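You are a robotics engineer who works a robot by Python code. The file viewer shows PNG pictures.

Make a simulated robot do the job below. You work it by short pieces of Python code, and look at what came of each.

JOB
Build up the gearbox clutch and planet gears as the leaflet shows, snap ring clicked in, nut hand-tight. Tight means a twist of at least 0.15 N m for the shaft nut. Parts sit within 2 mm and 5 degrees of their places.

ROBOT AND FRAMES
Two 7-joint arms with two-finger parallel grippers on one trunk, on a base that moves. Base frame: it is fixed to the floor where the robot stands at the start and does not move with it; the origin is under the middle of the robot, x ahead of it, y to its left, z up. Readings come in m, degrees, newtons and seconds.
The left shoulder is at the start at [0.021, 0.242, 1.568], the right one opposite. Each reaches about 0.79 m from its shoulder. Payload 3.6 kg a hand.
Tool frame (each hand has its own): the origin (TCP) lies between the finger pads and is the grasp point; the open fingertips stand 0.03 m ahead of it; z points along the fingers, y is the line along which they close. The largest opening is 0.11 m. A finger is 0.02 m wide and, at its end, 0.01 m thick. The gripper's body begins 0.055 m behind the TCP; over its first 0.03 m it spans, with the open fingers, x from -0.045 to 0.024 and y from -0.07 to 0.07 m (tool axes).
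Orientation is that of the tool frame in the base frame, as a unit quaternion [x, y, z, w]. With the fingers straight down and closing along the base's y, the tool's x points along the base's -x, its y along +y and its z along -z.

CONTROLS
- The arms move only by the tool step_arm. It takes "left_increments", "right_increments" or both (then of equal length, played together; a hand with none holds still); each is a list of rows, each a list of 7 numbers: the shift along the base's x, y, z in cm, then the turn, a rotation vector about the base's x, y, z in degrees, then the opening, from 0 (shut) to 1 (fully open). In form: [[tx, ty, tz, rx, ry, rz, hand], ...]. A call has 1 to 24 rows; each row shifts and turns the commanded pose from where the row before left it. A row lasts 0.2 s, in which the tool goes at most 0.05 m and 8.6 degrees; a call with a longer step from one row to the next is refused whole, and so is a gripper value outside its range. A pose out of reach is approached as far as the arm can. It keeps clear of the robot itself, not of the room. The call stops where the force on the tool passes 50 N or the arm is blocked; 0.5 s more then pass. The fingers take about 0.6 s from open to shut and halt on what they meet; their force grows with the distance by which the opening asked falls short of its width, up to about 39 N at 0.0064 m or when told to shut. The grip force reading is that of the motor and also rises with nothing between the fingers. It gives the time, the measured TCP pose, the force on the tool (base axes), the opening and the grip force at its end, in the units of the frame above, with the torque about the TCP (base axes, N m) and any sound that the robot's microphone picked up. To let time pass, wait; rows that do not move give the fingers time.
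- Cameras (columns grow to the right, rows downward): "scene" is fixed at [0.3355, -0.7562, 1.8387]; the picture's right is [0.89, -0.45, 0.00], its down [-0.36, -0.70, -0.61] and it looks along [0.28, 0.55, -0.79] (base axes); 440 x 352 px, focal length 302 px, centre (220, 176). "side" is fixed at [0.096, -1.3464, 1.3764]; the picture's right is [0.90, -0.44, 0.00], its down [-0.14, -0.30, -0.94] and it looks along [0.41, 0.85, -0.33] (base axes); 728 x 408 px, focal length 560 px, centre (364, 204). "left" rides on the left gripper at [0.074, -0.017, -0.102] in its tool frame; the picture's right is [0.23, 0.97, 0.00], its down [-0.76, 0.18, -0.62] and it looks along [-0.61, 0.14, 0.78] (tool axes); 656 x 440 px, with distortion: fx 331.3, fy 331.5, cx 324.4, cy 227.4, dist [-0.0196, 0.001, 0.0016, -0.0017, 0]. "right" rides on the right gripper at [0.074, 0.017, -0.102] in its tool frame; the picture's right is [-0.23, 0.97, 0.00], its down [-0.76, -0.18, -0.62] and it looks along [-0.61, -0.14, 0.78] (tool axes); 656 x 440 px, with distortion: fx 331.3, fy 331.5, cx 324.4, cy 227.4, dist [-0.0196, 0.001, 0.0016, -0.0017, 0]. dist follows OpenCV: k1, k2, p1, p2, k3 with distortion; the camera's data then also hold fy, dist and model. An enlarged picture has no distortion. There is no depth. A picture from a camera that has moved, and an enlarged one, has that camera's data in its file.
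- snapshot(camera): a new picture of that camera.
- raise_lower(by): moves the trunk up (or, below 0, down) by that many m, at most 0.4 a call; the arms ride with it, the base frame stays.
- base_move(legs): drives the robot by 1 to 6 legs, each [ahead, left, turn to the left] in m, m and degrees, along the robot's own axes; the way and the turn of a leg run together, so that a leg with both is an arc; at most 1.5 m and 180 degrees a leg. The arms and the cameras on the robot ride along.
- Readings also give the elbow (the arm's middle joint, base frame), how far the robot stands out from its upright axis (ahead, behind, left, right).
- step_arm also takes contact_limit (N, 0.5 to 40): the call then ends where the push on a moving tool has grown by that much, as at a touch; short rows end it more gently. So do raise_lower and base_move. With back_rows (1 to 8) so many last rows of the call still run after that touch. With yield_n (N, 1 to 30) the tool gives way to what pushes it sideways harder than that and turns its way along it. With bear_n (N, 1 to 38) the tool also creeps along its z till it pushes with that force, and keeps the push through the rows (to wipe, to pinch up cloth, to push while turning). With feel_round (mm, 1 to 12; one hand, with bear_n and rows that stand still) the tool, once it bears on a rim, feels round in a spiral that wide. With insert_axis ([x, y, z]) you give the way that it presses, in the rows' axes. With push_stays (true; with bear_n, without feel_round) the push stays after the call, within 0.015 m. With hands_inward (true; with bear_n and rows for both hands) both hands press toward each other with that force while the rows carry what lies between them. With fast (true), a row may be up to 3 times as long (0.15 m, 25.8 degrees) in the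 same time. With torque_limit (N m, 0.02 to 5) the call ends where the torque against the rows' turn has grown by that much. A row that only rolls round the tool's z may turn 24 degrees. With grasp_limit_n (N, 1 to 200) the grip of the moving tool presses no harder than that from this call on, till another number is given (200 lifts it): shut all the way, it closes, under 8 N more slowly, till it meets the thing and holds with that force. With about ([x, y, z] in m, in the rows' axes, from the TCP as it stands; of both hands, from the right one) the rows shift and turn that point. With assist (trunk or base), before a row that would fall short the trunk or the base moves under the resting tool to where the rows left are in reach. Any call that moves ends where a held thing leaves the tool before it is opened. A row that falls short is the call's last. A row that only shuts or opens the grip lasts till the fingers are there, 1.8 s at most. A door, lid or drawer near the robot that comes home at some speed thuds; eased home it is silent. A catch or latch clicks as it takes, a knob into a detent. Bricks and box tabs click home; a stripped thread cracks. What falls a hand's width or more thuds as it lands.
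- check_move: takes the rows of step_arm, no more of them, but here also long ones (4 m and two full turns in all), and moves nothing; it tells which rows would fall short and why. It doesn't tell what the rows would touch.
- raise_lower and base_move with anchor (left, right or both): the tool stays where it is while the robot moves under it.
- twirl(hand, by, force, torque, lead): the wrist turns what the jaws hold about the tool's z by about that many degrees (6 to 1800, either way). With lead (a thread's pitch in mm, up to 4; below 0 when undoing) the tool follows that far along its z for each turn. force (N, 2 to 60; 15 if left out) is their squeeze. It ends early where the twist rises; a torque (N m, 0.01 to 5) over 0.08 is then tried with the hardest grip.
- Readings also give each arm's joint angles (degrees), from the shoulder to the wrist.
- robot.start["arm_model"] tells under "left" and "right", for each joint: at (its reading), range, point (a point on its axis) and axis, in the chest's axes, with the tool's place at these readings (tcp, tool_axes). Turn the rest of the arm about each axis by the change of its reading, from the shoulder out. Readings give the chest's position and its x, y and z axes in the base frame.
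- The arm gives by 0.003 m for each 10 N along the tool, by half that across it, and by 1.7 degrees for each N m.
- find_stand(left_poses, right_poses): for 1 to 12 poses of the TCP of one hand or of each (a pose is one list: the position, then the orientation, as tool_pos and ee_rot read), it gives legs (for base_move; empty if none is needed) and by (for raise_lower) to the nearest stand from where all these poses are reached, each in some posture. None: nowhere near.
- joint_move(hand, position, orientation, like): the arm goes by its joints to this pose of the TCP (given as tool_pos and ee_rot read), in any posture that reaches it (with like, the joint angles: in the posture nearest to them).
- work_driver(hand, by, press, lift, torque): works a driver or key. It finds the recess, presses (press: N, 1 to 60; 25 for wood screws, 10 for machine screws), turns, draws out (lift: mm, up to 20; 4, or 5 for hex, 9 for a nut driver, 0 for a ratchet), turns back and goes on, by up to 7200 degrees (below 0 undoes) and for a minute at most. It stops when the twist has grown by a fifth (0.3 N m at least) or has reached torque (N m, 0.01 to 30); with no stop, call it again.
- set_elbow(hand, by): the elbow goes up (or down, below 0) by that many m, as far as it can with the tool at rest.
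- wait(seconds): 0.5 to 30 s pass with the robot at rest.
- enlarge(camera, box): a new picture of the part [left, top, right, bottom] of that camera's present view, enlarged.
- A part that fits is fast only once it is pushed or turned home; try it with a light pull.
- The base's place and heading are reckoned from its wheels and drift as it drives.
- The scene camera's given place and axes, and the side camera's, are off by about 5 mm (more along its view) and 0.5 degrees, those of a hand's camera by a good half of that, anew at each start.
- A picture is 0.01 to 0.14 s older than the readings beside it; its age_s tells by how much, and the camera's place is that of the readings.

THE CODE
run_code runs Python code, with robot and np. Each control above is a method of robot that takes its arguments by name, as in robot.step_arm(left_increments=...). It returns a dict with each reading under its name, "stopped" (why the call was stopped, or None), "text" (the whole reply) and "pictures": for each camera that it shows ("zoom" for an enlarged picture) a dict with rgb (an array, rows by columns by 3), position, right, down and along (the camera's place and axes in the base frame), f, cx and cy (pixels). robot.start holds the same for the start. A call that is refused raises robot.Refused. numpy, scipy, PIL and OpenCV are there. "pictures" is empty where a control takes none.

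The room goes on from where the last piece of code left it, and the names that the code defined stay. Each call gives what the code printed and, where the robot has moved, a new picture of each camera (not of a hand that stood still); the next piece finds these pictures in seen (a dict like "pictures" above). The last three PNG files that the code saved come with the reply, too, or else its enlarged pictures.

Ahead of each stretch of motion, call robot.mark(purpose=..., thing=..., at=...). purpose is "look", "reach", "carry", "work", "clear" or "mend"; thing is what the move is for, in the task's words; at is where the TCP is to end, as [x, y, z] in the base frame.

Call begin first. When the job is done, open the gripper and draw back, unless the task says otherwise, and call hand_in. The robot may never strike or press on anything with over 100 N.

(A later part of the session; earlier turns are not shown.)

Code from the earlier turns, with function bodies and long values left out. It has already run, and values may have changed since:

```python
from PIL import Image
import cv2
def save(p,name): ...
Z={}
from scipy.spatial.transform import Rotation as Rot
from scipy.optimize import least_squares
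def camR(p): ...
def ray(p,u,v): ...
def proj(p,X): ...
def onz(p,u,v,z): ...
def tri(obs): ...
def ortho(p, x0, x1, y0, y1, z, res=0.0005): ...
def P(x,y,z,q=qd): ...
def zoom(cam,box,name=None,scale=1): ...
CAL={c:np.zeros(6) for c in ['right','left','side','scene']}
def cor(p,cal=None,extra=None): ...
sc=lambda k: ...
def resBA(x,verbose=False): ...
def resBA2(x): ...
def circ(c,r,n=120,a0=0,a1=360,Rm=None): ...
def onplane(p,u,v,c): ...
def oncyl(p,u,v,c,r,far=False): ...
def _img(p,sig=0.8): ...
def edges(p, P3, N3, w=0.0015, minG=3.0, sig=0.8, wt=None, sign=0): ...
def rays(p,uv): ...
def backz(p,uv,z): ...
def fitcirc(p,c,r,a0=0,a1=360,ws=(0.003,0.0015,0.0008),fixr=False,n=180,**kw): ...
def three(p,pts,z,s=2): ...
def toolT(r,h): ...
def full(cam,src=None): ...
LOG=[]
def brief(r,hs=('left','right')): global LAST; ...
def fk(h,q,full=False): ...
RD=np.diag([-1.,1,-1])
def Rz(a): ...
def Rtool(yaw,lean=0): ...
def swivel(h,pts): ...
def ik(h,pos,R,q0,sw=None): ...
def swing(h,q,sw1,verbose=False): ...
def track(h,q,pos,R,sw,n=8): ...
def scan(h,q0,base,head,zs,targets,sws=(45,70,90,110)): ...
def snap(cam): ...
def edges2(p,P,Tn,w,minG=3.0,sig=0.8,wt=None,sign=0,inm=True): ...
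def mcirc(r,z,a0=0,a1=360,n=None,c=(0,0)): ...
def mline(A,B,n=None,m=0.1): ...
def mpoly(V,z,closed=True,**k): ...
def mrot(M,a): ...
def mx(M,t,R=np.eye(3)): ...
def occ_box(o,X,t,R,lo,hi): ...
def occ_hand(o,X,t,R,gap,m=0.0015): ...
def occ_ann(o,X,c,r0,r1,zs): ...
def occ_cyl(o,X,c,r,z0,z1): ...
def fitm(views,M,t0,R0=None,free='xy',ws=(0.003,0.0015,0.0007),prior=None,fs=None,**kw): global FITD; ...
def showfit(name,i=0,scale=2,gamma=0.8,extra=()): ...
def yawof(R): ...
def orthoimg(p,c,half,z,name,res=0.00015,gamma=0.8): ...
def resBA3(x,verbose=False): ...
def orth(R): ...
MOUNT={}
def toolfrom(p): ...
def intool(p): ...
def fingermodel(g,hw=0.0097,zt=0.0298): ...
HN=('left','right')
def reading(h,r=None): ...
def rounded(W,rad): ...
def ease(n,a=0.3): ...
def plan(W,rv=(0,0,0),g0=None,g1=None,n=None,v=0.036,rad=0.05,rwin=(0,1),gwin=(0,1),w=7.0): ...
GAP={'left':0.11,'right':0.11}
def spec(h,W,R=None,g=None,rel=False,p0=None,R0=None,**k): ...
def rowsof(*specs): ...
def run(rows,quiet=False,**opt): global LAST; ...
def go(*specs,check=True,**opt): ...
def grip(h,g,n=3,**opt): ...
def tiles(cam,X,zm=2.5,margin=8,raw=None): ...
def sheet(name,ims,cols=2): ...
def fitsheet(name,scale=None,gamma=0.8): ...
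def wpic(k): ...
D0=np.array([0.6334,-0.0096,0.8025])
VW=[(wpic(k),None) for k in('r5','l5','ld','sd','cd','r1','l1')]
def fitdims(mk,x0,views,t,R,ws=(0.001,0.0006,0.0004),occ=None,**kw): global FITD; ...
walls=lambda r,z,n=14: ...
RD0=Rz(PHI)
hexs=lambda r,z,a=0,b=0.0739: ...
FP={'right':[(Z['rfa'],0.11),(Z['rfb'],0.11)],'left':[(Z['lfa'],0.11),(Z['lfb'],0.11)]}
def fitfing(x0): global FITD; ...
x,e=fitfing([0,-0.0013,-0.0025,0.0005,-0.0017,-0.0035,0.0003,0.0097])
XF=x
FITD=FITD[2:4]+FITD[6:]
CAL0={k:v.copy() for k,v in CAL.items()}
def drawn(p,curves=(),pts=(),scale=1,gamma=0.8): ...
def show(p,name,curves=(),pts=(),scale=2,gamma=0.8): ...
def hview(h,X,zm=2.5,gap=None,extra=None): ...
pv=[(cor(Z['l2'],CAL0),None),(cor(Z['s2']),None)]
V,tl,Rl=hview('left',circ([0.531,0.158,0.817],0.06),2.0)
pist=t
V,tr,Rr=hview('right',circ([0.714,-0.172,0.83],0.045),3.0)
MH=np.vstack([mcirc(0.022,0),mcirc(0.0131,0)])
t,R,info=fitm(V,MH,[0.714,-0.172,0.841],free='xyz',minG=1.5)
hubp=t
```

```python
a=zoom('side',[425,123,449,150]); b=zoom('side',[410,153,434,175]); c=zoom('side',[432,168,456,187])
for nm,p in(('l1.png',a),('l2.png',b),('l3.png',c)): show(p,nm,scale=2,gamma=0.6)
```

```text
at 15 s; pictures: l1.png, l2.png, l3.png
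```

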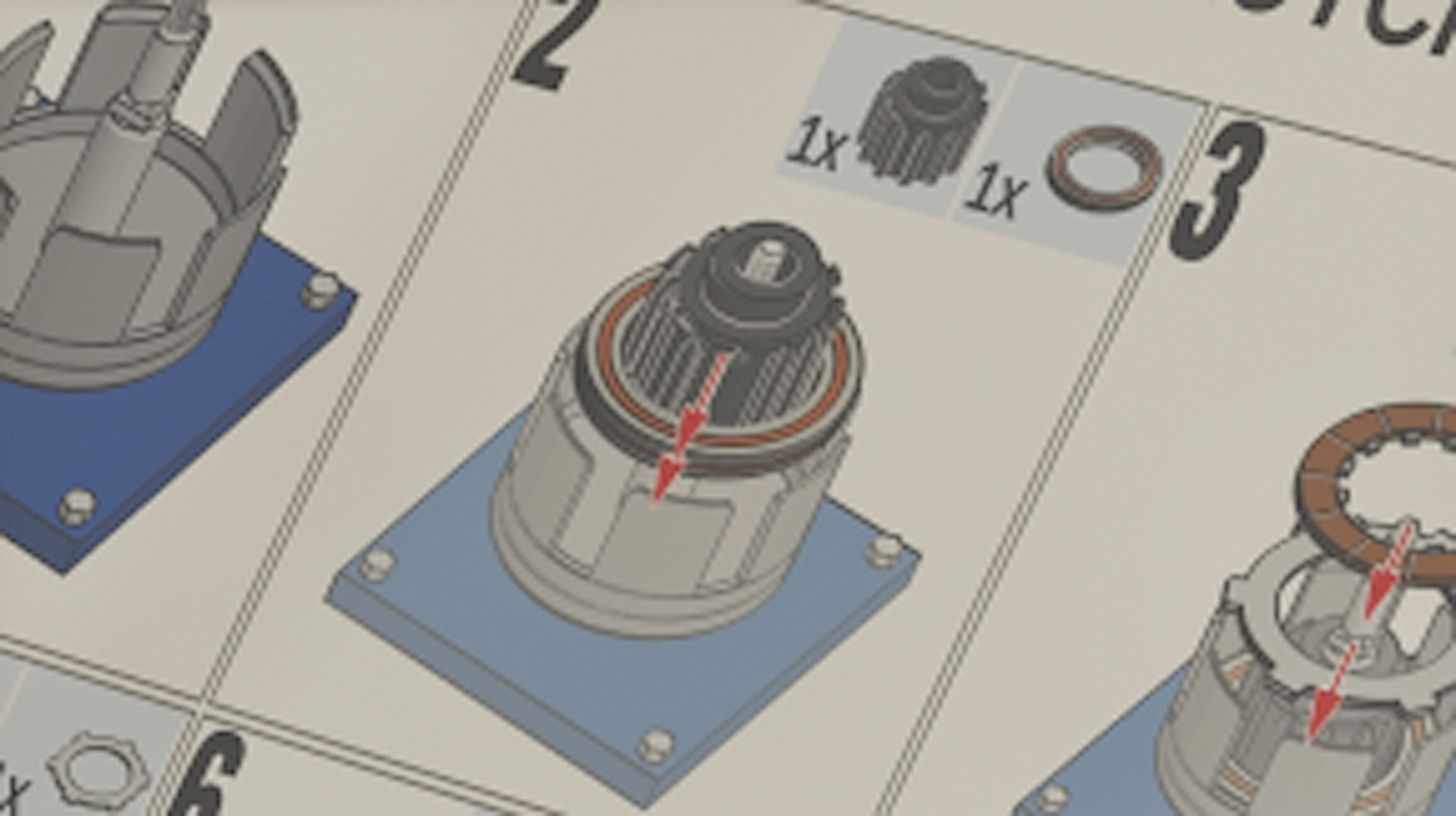

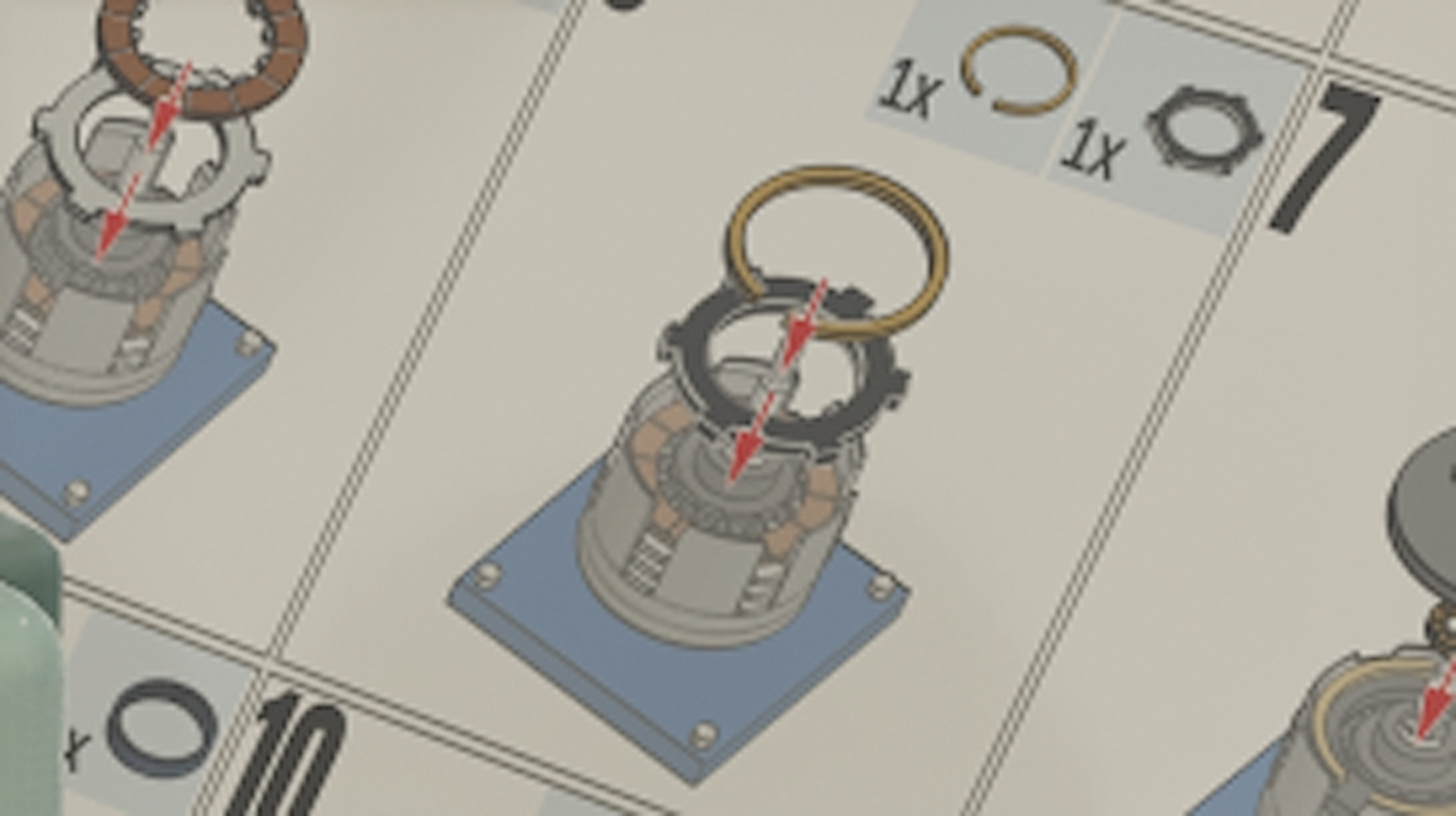

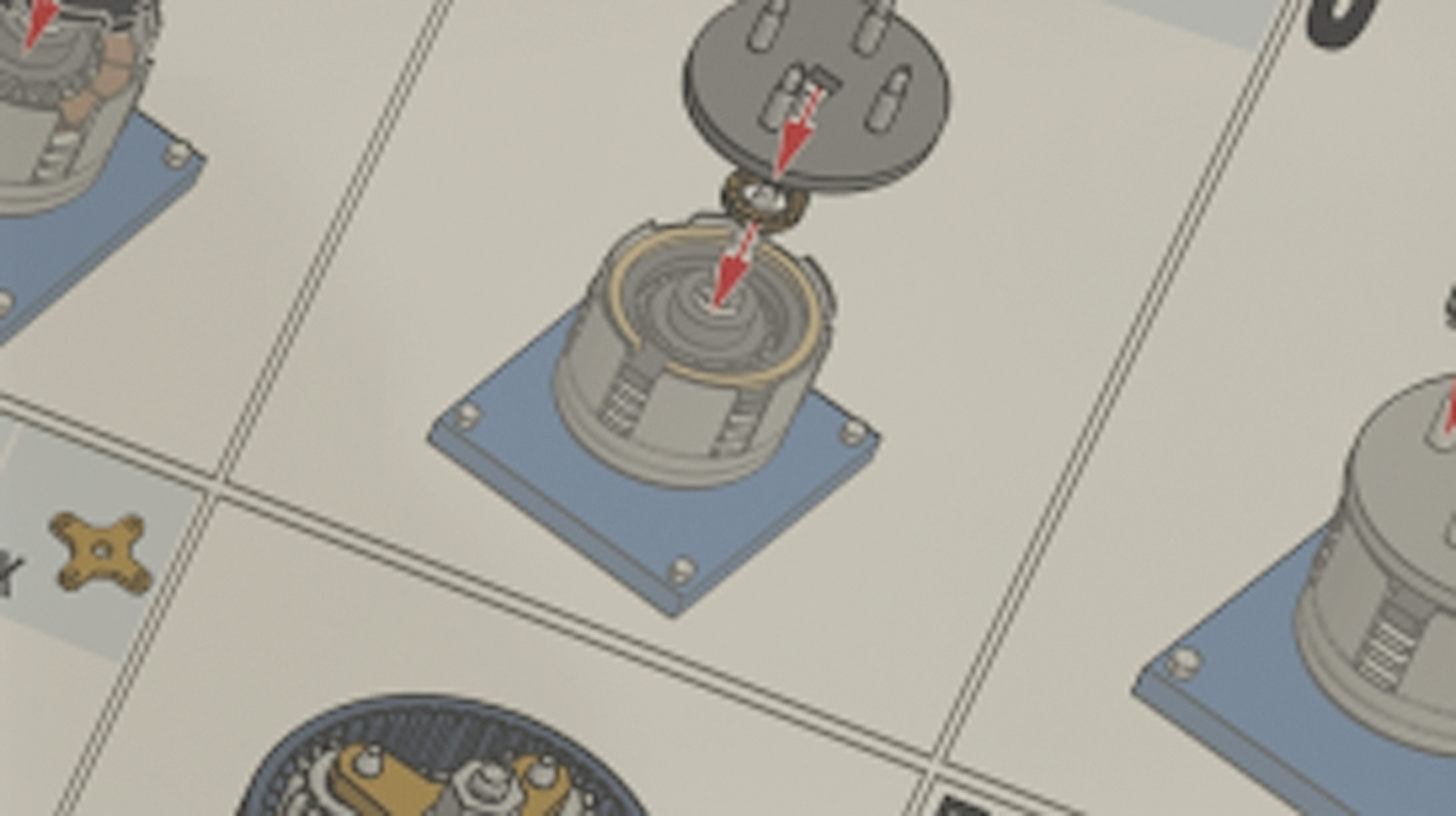

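```python
def addrows(rows,h,extra):
    k=h+'_increments'; rows[k]=rows[k]+extra; return rows
still=lambda g,n:[[0,0,0,0,0,0,g/0.11]]*n
robot.mark(purpose='reach',thing='piston and hub',at=[0.531,0.158,0.8395])
rows=rowsof(spec('left',[[pist[0],pist[1],0.8395]],p0=tl,v=0.015),spec('right',[[hubp[0],hubp[1],0.8641]],p0=tr,v=0.015))
addrows(rows,'left',still(0.048,1)+still(0.055,1)+still(0.062,3)); addrows(rows,'right',still(0.062,1)+still(0.048,1)+still(0.0,3))
r=run(rows)
```

```text
t 18.4 stopped None
  left [0.5322, 0.1579, 0.8384] [0.0, 1.0, 0.002, -0.001] F [1.0, -0.6, -1.5] M [-0.02, -0.01, -0.02] gap 0.059 gf 0.0 
     elbow [0.5502, 0.4242, 1.1435] q [99.3, 39.9, -120.1, 134.8, 90.9, -82.1, 122.8]
  right [0.7154, -0.1718, 0.8631] [-0.001, 1.0, 0.002, 0.0] F [0.5, -0.3, 0.2] M [-0.01, 0.01, 0.01] gap 0.0 gf 30.3 
     elbow [0.5585, -0.4059, 1.1277] q [94.4, 36.5, -101.8, 97.3, -123.0, 90.1, -144.5]
  > left joints allow a turn about the tool's z of: [290.0, -50.0]
  > right joints allow a turn about the tool's z of: [340.0, -30.0]
at 18 s; pictures: scene, right, left, side
```

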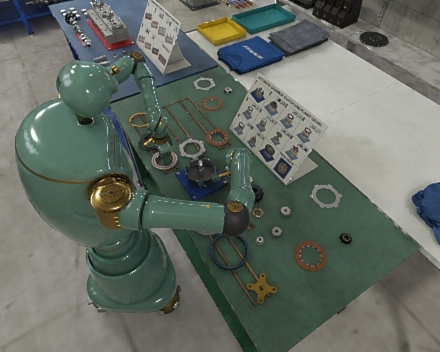

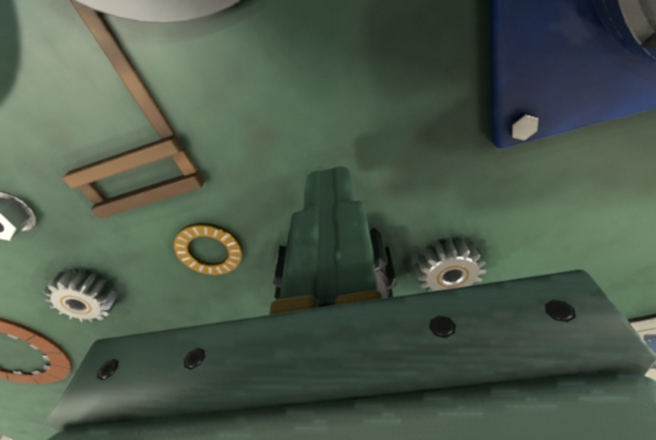

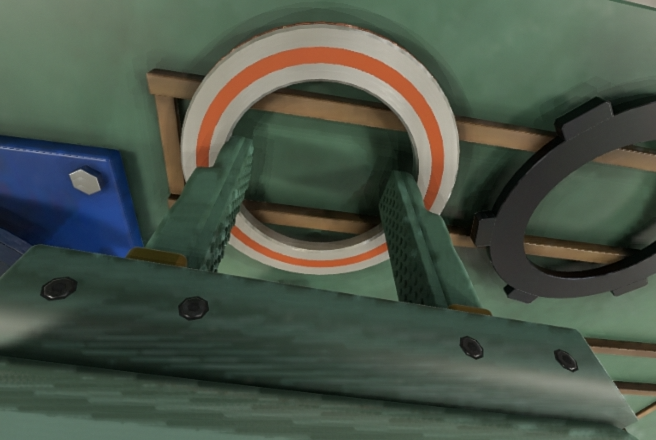

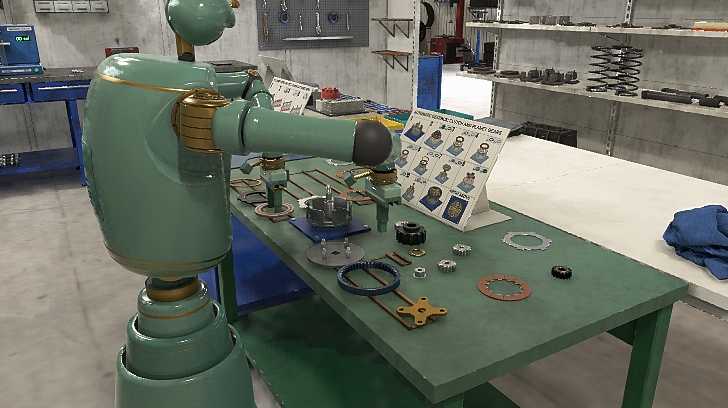

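```python
a=zoom('side',[365,195,455,262],'l1.png',2); b=zoom('scene',[225,165,285,215],'l2.png',3)
V,tl,Rl=hview('left',circ([0.531,0.158,0.817],0.06),2.0)
MP=np.vstack([mcirc(0.0508,0),mcirc(0.0459,0)])
t,R,info=fitm(V,MP,pist,free='xyzuv'); print('piston',t,info,'tool',tl,'in tool',Rl.T@(t-tl))
p=cor(a)
c,r_=three(p,[(400,380),(500,380),(450,360),(450,400)],0.8428)
zoom('right',[260,150,420,310],'l3.png',2)
print(LOG[-1]['text'])
```

```text
piston [0.531  0.157  0.8163] {'n': 498, 'found': 344, 'inl': 344, 'rms': 0.051, 'd': array([ 0.1 , -0.56,  0.04, -0.02, -0.19,  0.  ]), 'sd': array([0.03, 0.03, 0.12, 0.17, 0.28])} tool [0.5322 0.1571 0.8381] in tool [ 0.0012 -0.0001  0.0219]
time: 18.4
left_tool_pos: [0.5322, 0.1579, 0.8384]
left_ee_rot: [0.0, 1.0, 0.002, -0.001]
left_contact_force: [1.0, -0.6, -1.5]
left_mean force: [-0.05, 0.13, -0.99]
left_wrist_torque: [-0.02, -0.01, -0.02]
left_finger_gap: 0.059
left_finger_force: 0.0
left_joint angles: [99.3, 39.9, -120.1, 134.8, 90.9, -82.1, 122.8]
left_elbow: [0.5502, 0.4242, 1.1435]
right_tool_pos: [0.7154, -0.1718, 0.8631]
right_ee_rot: [-0.001, 1.0, 0.002, 0.0]
right_contact_force: [0.5, -0.3, 0.2]
right_mean force: [-0.05, 0.09, -0.05]
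right_wrist_torque: [-0.01, 0.01, 0.01]
right_finger_gap: 0.0
right_finger_force: 30.3
right_joint angles: [94.4, 36.5, -101.8, 97.3, -123.0, 90.1, -144.5]
right_elbow: [0.5585, -0.4059, 1.1277]
left joints allow a turn about the tool's z of: [290.0, -50.0]
right joints allow a turn about the tool's z of: [340.0, -30.0]
trunk travel left (down, up): [-0.275, 0.488]
robot x, y, heading: [0.2153, 0.0005, -0.0]
stands out: [0.562, 0.291, 0.496, 0.474]
chest position: [0.2745, -0.0009, 1.162]
chest axes: [[0.9852, -0.0009, -0.1714], [0.0009, 1.0, 0.0], [0.1714, -0.0001, 0.9852]]
at 18 s; pictures: l1.png, l2.png, l3.png
```

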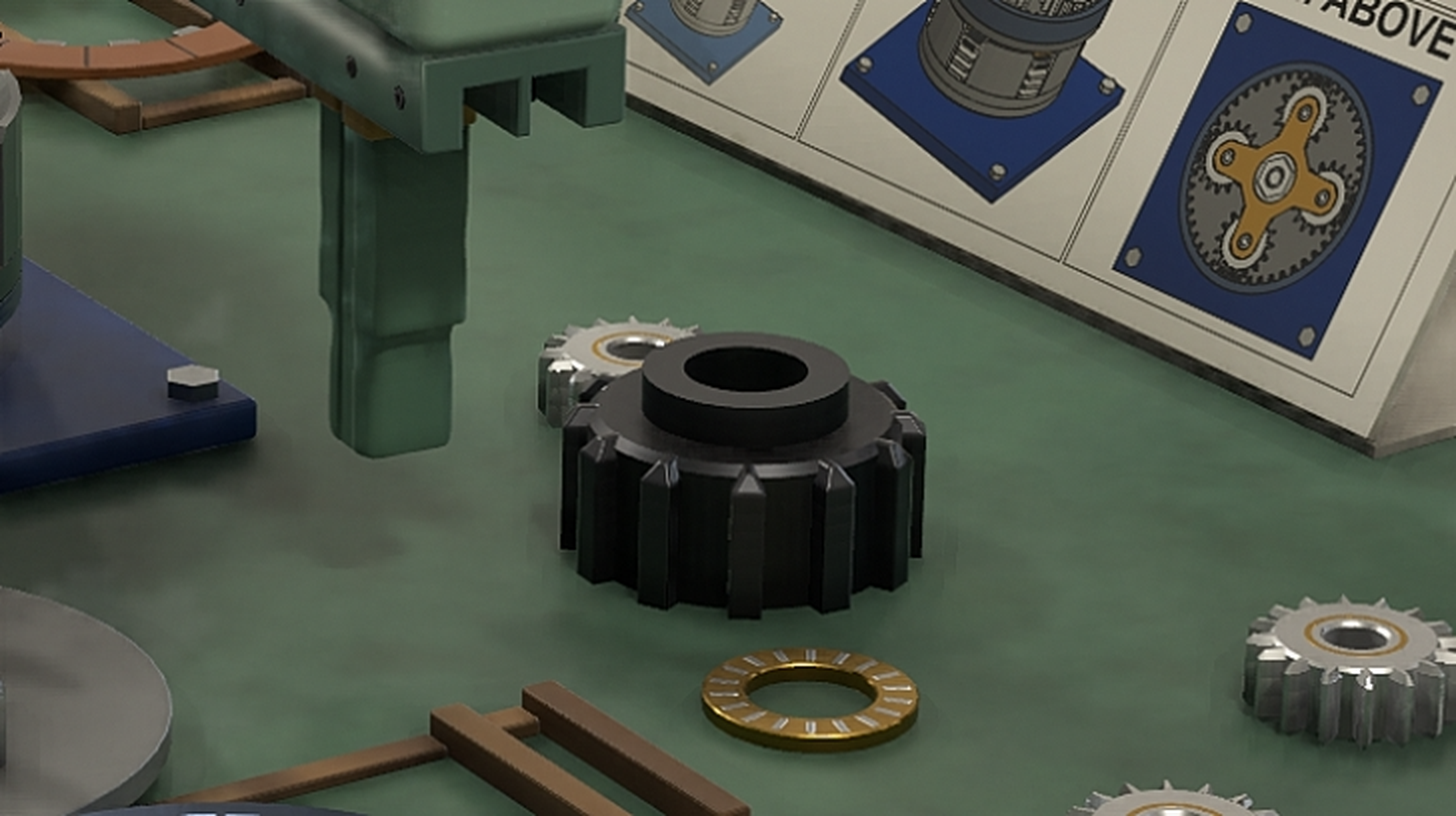

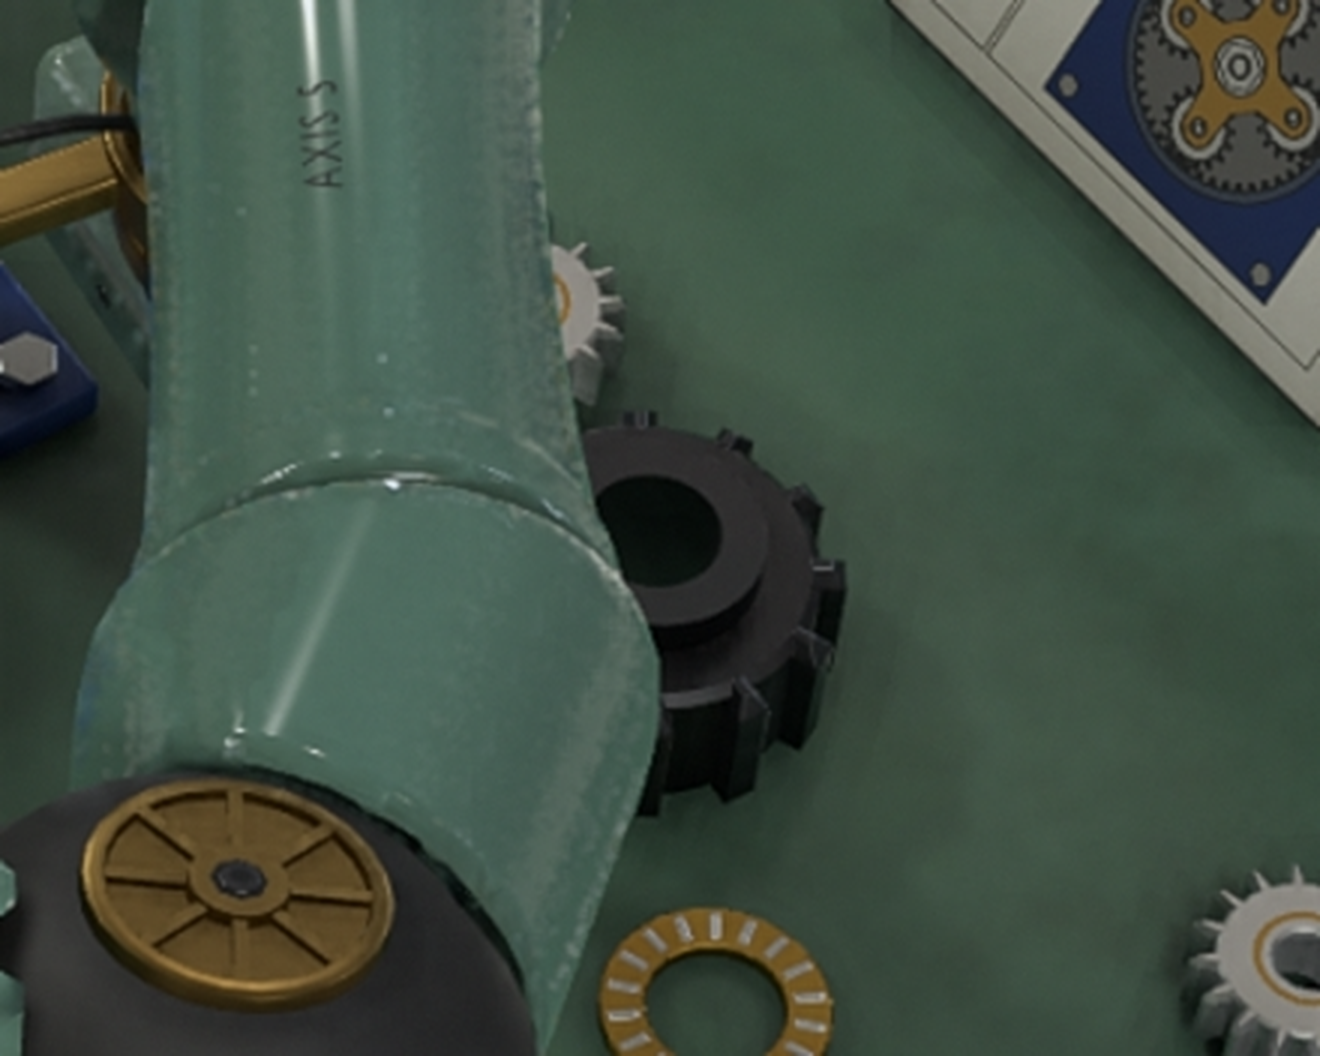

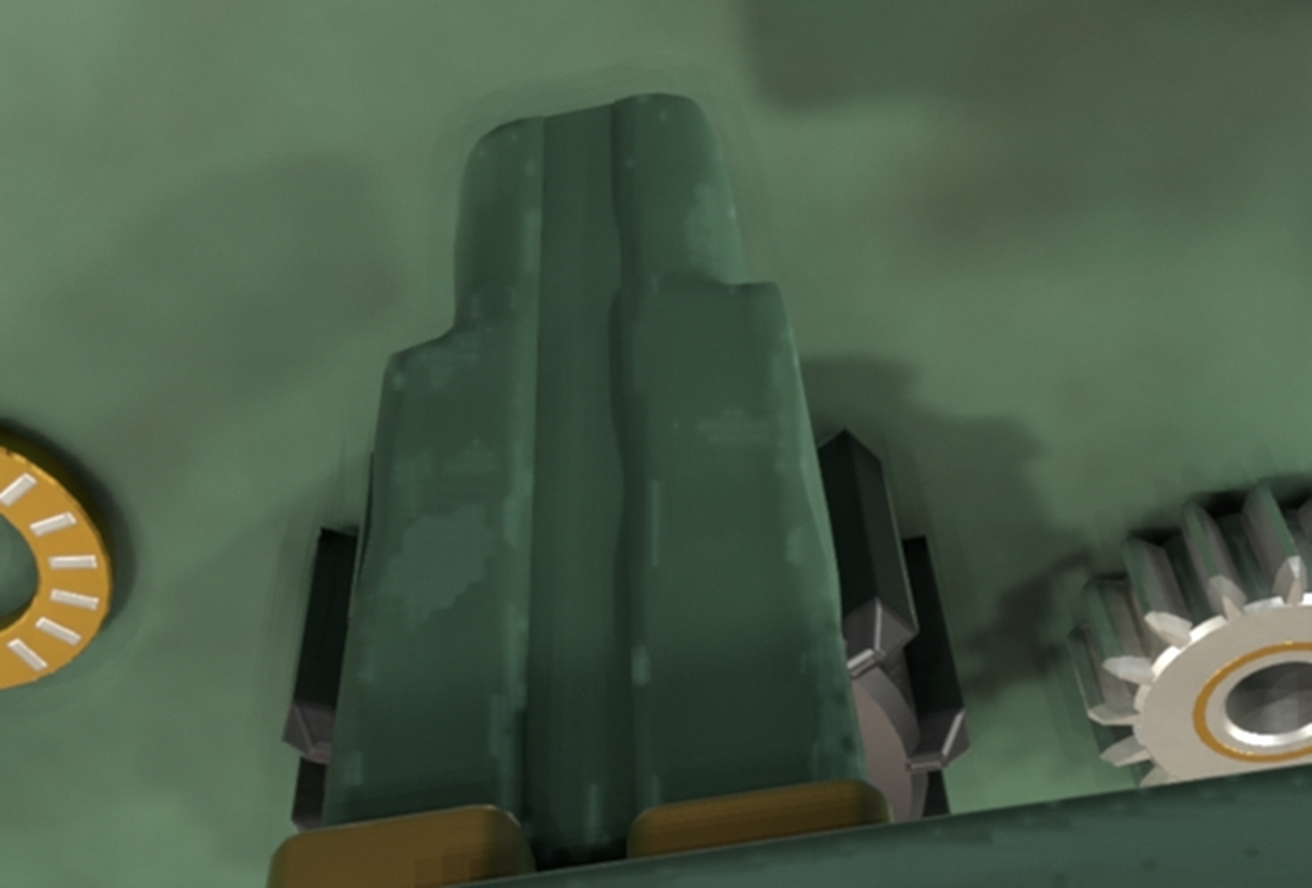

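```python
pa=cor(a); c,r_=three(pa,[(643,370),(848,370),(746,332),(746,408)],0.8428); print(c,r_)
t,R,info=fitm([(pa,None),(cor(b),None)],MH,c,free='xy',minG=1.5,ws=(0.002,0.001)); print(t,info)
print('rib',oncyl(pa,746/2,540/2,t,0.0388))
WOFF=np.array([0.0018,-0.0003,-0.002])   # world map -> present readings
hub2=t+WOFF
robot.mark(purpose='mend',thing='hub',at=[hub2[0],hub2[1],0.895])
rows=rowsof(spec('right',[[0.715,-0.172,0.895],[hub2[0],hub2[1],0.895]],R=Rtool(17.5),g=0.092,v=0.025,rad=0.03),spec('left',[[0,0,0.05]],rel=True))
print(np.array(rows['right_increments'])); print(np.array(rows['left_increments'])[:,2])
print(robot.check_move(**{k:[[float(a) for a in r] for r in v] for k,v in rows.items()})['text'])
```

```text
[ 0.7903 -0.1863  0.8428] 0.021827815006999485
[ 0.7906 -0.1861  0.8428] {'n': 366, 'found': 324, 'inl': 276, 'rms': 0.137, 'd': array([0.29, 0.2 , 0.  , 0.  , 0.  , 0.  ]), 'sd': array([0.06, 0.06])}
rib (np.float64(-119.40724109245703), np.float64(0.8199186334630622))
[[-0.0105 -0.0053  0.8405  0.      0.      1.4472  0.1394]
 [ 0.5704 -0.1213  1.7642  0.      0.      3.3452  0.2788]
 [ 2.1504 -0.4051  0.5791  0.      0.      3.9629  0.4182]
 [ 2.2629 -0.4211  0.0062  0.      0.      3.9629  0.5576]
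 [ 1.9076 -0.3549  0.      0.      0.      3.3406  0.697 ]
 [ 0.8231 -0.1531  0.      0.      0.      1.4413  0.8364]]
[0.4135 0.9558 1.1322 1.1322 0.9544 0.4118]
right hand would fall short: row 6 (row 6: joint 7 at its end (1 is at the shoulder); short by 0.005 m and 1.0 degrees; another posture of the arm reaches the last pose; with assist the robot looks for a place from which the rows are in reach)
at 18 s; pictures: scene, side
```

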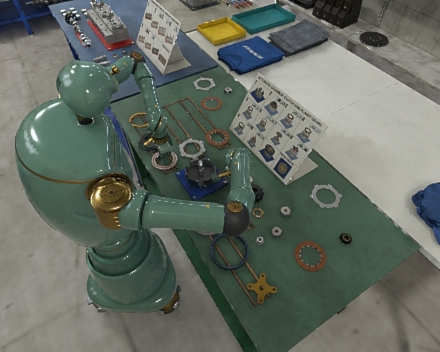

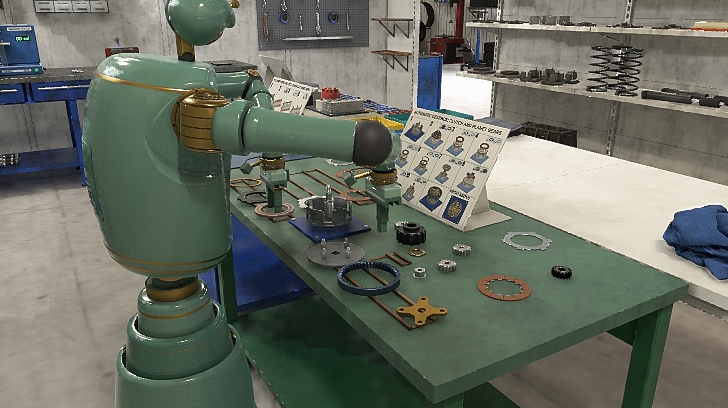

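```python
robot.mark(purpose='mend',thing='hub',at=[hub2[0],hub2[1],0.895])
r=go(spec('right',[[0.715,-0.172,0.895],[hub2[0],hub2[1],0.895]],R=Rtool(-44.4),g=0.092,v=0.025,rad=0.03),spec('left',[[0,0,0.035]],rel=True))
V,tl,Rl=hview('left',circ([0.531,0.158,0.851],0.06),2.0)
t,R,info=fitm(V,MP,tl+Rl@[0.0012,0,0.0219],free='xyzuv'); print('piston',t,info,'tool',tl,'in tool',Rl.T@(t-tl))
V,tr,Rr=hview('right',circ(hub2-[0,0,0.01],0.045),3.0)
t,R,info=fitm(V,MH,hub2,free='xyz',minG=1.5); print('hub',t,info,'tool',tr,yawof(Rr@RD)); hubp=t
def hubribs(z0=0):
    M=[]
    for k in range(12):
        M.append(mrot(np.vstack([mline([0.0388,-0.0034,-0.013],[0.0388,0.0034,-0.013],n=4,m=0.2),mline([0.0352,-0.0034,-0.013],[0.0388,-0.0034,-0.013],n=3,m=0.2),mline([0.0352,0.0034,-0.013],[0.0388,0.0034,-0.013],n=3,m=0.2)]),30*k))
    return np.vstack(M)
MR=hubribs()
t,R,info=fitm(V,MR,hubp,Rz(0.6),free='a',minG=1.0,ws=(0.0015,0.0007)); print(yawof(R),info)
fitsheet('l2.png',gamma=0.5)
```

```text
t 20.7 stopped None
  right [0.7922, -0.1872, 0.8951] [0.376, 0.927, 0.0, 0.0] F [0.1, -0.8, -0.9] M [0.02, -0.01, 0.02] gap 0.092 gf 0.1 
     elbow [0.5764, -0.3753, 1.1318] q [95.4, 30.1, -96.4, 76.4, -121.2, 96.9, -118.5]
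  left [0.5334, 0.1574, 0.8742] [0.0, 1.0, 0.002, -0.001] F [-0.5, -0.1, -2.1] M [0.02, -0.01, -0.02] gap 0.059 gf 0.0 
     elbow [0.545, 0.4269, 1.1678] q [105.3, 40.9, -118.3, 137.7, 98.2, -83.8, 122.6]
  > left joints allow a turn about the tool's z of: [300.0, -50.0]
  > right joints allow a turn about the tool's z of: [310.0, -50.0]
piston [0.5321 0.157  0.8524] {'n': 496, 'found': 349, 'inl': 349, 'rms': 0.05, 'd': array([ 0.04, -0.09,  0.02,  0.04, -0.2 ,  0.  ]), 'sd': array([0.03, 0.03, 0.12, 0.17, 0.29])} tool [0.5332 0.1571 0.8743] in tool [ 0.0012 -0.0001  0.0219]
hub [ 0.7935 -0.1862  0.8409] {'n': 366, 'found': 255, 'inl': 255, 'rms': 0.068, 'd': array([1.11, 0.2 , 0.07, 0.  , 0.  , 0.  ]), 'sd': array([0.05, 0.07, 0.17])} tool [ 0.7931 -0.1864  0.8953] -44.49490873019338
0.7419872551307506 {'n': 240, 'found': 140, 'inl': 94, 'rms': 0.118, 'd': array([0.  , 0.  , 0.  , 0.  , 0.  , 0.14]), 'sd': array([0.06])}
at 21 s; pictures: scene, right, left, side, l2.png
```

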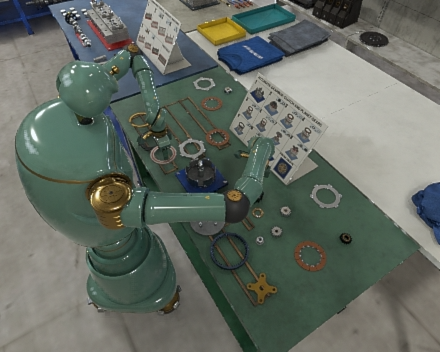

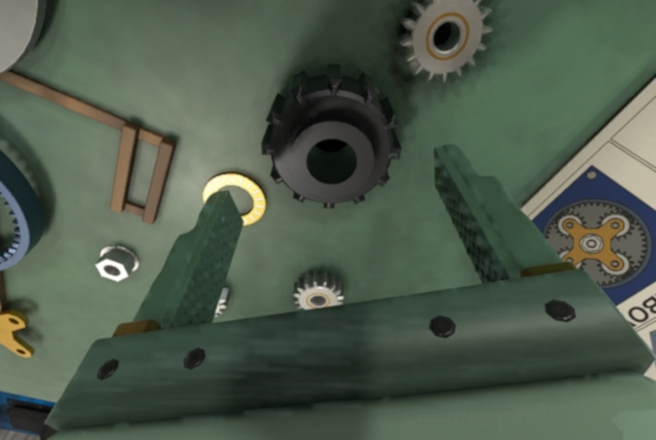

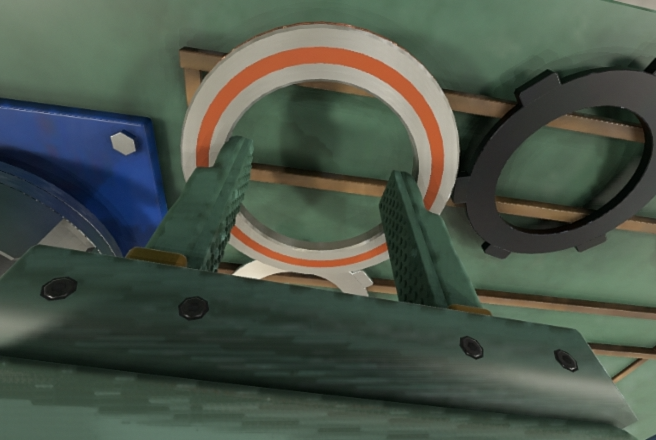

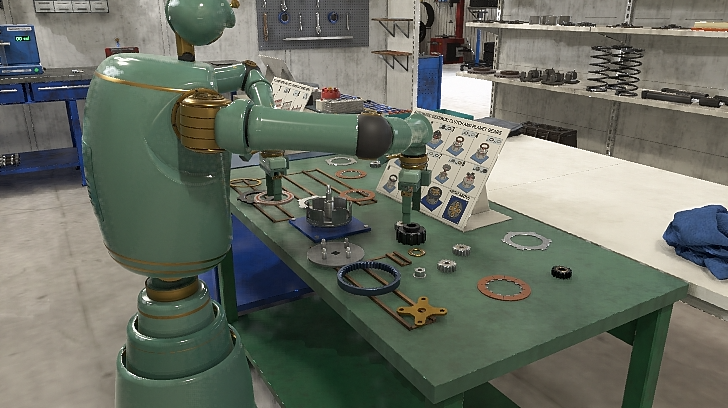

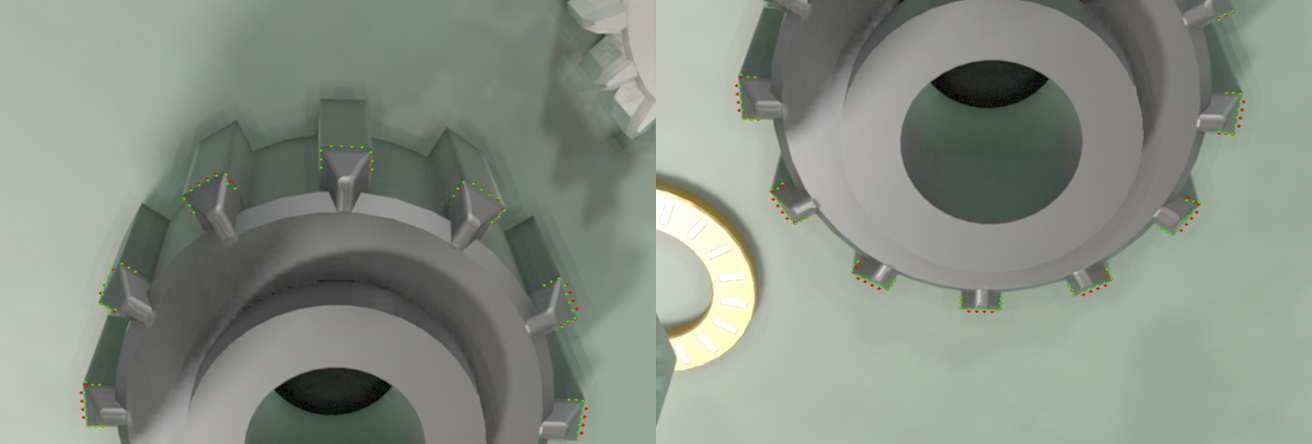

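```python
robot.mark(purpose='carry',thing='piston',at=[0.636,-0.010,0.912])
rowsL=rowsof(spec('left',[[0.545,0.14,0.968],[0.636,-0.010,0.968],[0.636,-0.010,0.912]],rad=0.035))
n=len(rowsL['left_increments'])
rowsR=rowsof(spec('right',[[hubp[0],hubp[1],0.8445]],p0=tr,v=0.015))
addrows(rowsR,'right',still(0.092,1)+still(0.084,1)+still(0.078,1)+still(0.070,3))
m=len(rowsR['right_increments']); print(n,m)
if m<n: addrows(rowsR,'right',still(0.070,n-m))
else: addrows(rowsL,'left',still(GAP['left'],m-n))
rows={**rowsL,**rowsR}
print(robot.check_move(**{k:[[float(a) for a in r] for r in v] for k,v in rows.items()})['text'])
r=run(rows)
```

```text
12 11
every row is in reach
t 23.9 stopped None
  left [0.636, -0.0115, 0.9136] [0.0, 1.0, 0.002, -0.001] F [0.2, 0.3, -1.0] M [0.01, 0.0, 0.0] gap 0.0589 gf 0.1 
     elbow [0.604, 0.2604, 1.1944] q [108.2, 8.8, -108.8, 100.3, 120.0, -85.0, 113.9]
  right [0.7923, -0.1876, 0.8456] [0.38, 0.925, -0.002, -0.001] F [0.9, 0.5, -0.5] M [-0.08, -0.03, 0.02] gap 0.0761 gf 38.5 
     elbow [0.5743, -0.365, 1.1077] q [90.2, 28.6, -96.9, 73.3, -122.2, 91.5, -116.9]
  > left joints allow a turn about the tool's z of: [320.0, -100.0]
  > right joints allow a turn about the tool's z of: [310.0, -60.0]
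at 24 s; pictures: scene, right, left, side
```

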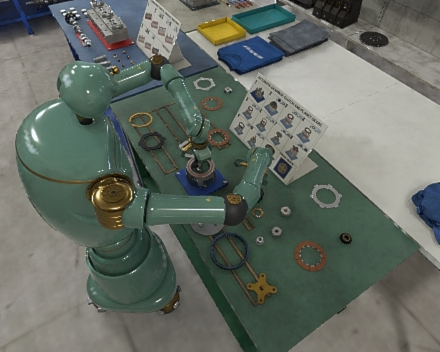

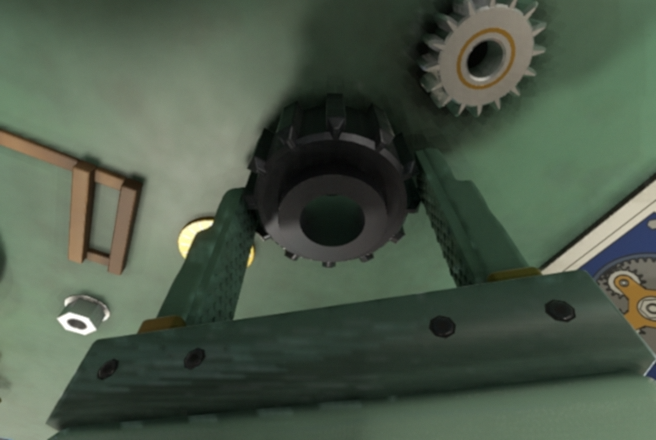

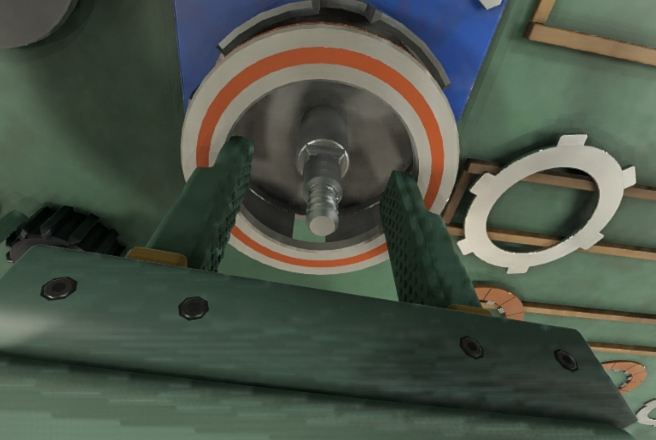

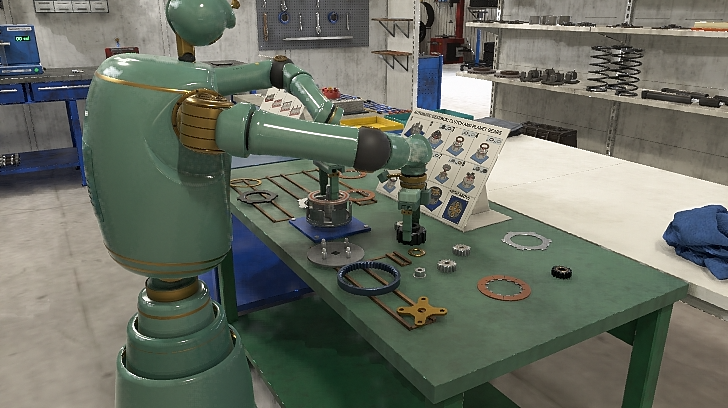

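```python
def sil(p,t,r,z0,z1,R=np.eye(3),n=None):
    o=R.T@(np.array(p['position'])-t); d=np.hypot(o[0],o[1]); a=np.arctan2(o[1],o[0]); b=np.arccos(r/d)
    return np.vstack([mline([r*np.cos(a+s*b),r*np.sin(a+s*b),z0],[r*np.cos(a+s*b),r*np.sin(a+s*b),z1],n=n) for s in(1,-1)])
def facing(p,t,R,M,near=True,lim=0.15):
    o=R.T@(np.array(p['position'])-t); rad=M[:,:2]/np.linalg.norm(M[:,:2],axis=1)[:,None]; v=o[:2]-M[:,:2]; v/=np.linalg.norm(v,axis=1)[:,None]
    c=(rad*v).sum(1); return M[c>lim] if near else M[c<-lim]
MBASE=np.vstack([hexs(0.0067,0.0137),mpoly([(0.0844,0.0844),(-0.0844,0.0844),(-0.0844,-0.0844),(0.0844,-0.0844)],0.0098,n=50)])
MWALL=walls(0.0629,0.0697,24); MTOP=mcirc(0.0045,0.121,n=40)
def drumM(parts=('base','wall','top','mid','inner')):
    def M(p,t,R):
        L=[]
        if 'base' in parts: L.append(MBASE)
        if 'bolts' in parts: L.append(hexs(0.0067,0.0137))
        if 'wall' in parts: L.append(MWALL)
        if 'top' in parts: L.append(MTOP)
        if 'mid' in parts: L.append(sil(p,t,0.0079,0.081,0.097,R,12))
        if 'inner' in parts: L.append(facing(p,t,R,walls(0.058,0.0665,24),False,-0.3))
        if 'floor' in parts: L.append(facing(p,t,R,mcirc(0.0577,0.0369),False))
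        if 'shaft' in parts: L.append(sil(p,t,0.0127,0.032,0.070,R,25))
        return np.vstack(L)
    return M
def occ_drum(D):
    def oc(o,X):
        low=X[:,2]<D[2]+0.02
        return (low&occ_cyl(o,X,D,0.064,D[2]+0.024,D[2]+0.070))|((X[:,2]<D[2]+0.071)&(np.linalg.norm(X[:,:2]-D[:2],axis=1)>0.02)&(occ_cyl(o,X,D,0.009,D[2]+0.07,D[2]+0.121)|occ_cyl(o,X,D,0.014,D[2]+0.03,D[2]+0.08)))
    return oc
def withocc(V,*ocs):
    def mk(oc0):
        def f(o,X):
            r=np.zeros(len(X),bool) if oc0 is None else oc0(o,X)
            for oc in ocs: r=r|oc(o,X)
            return r
        return f
    return [(p,mk(oc)) for p,oc in V]
DR_=D0+WOFF
V,tl,Rl=hview('left',np.vstack([circ(DR_+[0,0,0.07],0.085),circ(DR_+[0,0,0.09],0.06)]),2.2)
tp,Rp,info=fitm(V,MP,tl+Rl@[0.0012,0,0.0219],free='xyzuv'); print('piston',tp,info,'in tool',Rl.T@(tp-tl))
ocp=lambda o,X:occ_ann(o,X,tp,0.0385,0.059,[tp[2],tp[2]-0.004,tp[2]-0.008])
V2=withocc(V,ocp,occ_drum(DR_))
td,Rd,info=fitm(V2,drumM(('base','wall','top','mid','floor','shaft')),DR_,RD0,free='xyza'); print('drum',td,yawof(Rd),info)
fitsheet('l1.png')
print('piston - drum',(tp-td)*1000)
sp=cor(zoom('side',[298,180,360,232]))
ts,Rs,info=fitm([(sp,None)],MP,tp-WOFF,free='xz',ws=(0.002,0.001,0.0005)); print('side',(ts-D0)*1000,info)
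show(sp,'l2.png',[mx(MP,ts),mx(MWALL,D0,RD0)])
```

```text
piston [ 0.6347 -0.0095  0.8906] {'n': 996, 'found': 256, 'inl': 256, 'rms': 0.056, 'd': array([ 0.07, -0.05, -0.02,  0.02, -0.07,  0.  ]), 'sd': array([0.03, 0.03, 0.15, 0.21, 0.3 ])} in tool [ 0.0011 -0.0001  0.0219]
drum [ 0.635  -0.0084  0.7991] 4.59415885634369 {'n': 1392, 'found': 245, 'inl': 192, 'rms': 0.09, 'd': array([-0.19,  1.47, -1.39,  0.  ,  0.  , -0.16]), 'sd': array([0.04, 0.03, 0.08, 0.06])}
piston - drum [-0.3572 -1.055  91.5223]
side [ 0.4173  0.4113 90.3465] {'n': 505, 'found': 439, 'inl': 431, 'rms': 0.093, 'd': array([0.96, 0.  , 0.21, 0.  , 0.  , 0.  ]), 'sd': array([0.03, 0.02])}
at 24 s; pictures: l1.png, l2.png
```

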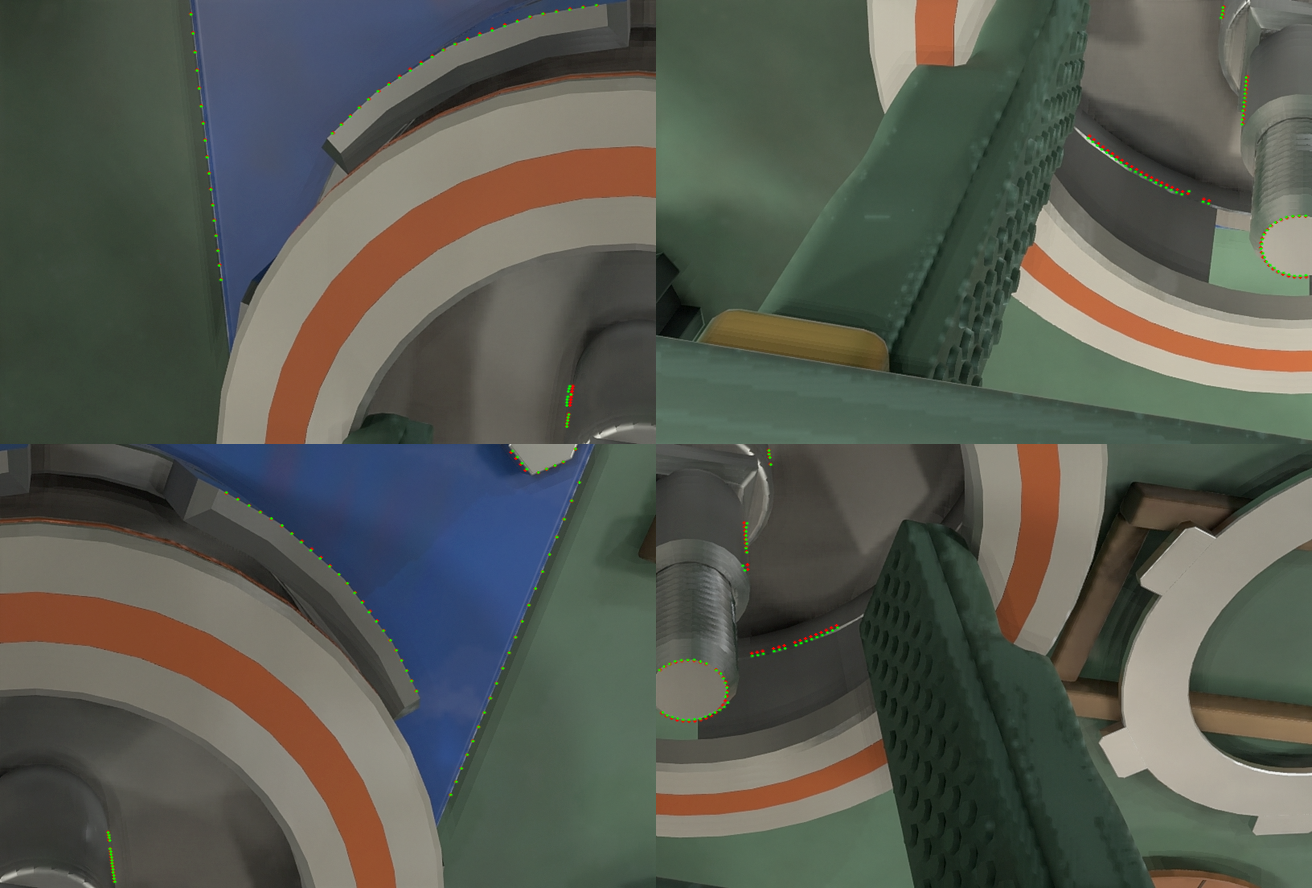

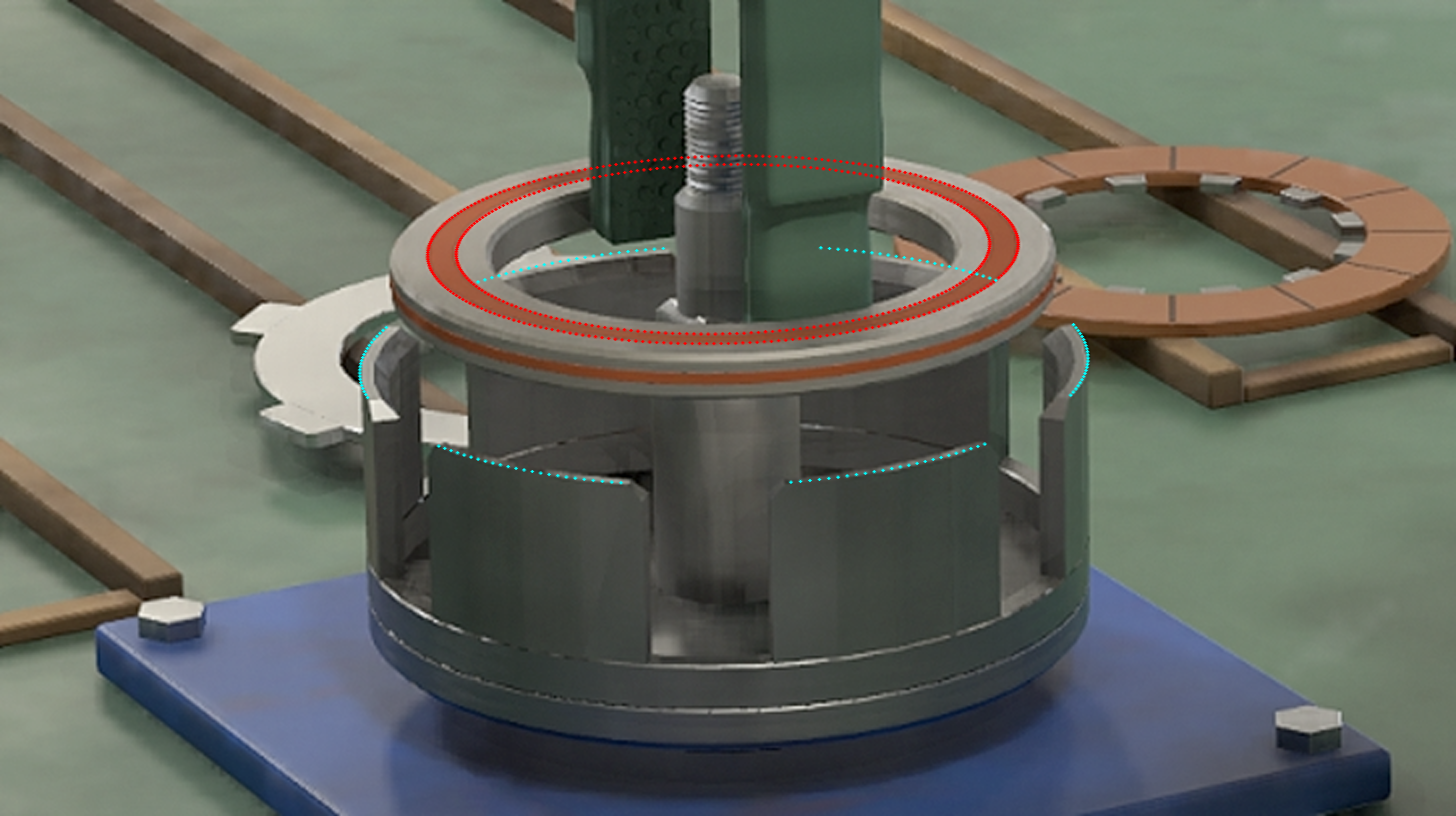

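```python
robot.mark(purpose='carry',thing='piston',at=[0.636,-0.009,0.867])
e=(td-tp); 
rows=rowsof(spec('left',[[e[0],e[1],-0.006],[e[0],e[1],-0.0455]],rel=True,n=9,rad=0.004))
r=run(rows,contact_limit=6)
```

```text
t 26.4 stopped None
  left [0.6369, -0.0094, 0.8663] [0.0, 1.0, 0.002, -0.001] F [-0.7, 0.7, -1.3] M [0.01, -0.01, -0.03] gap 0.0589 gf 0.1 
     elbow [0.6069, 0.2618, 1.16] q [102.6, 8.1, -111.4, 98.2, 113.2, -81.7, 113.0]
  > left joints allow a turn about the tool's z of: [300.0, -90.0]
at 26 s; pictures: scene, left, side
```

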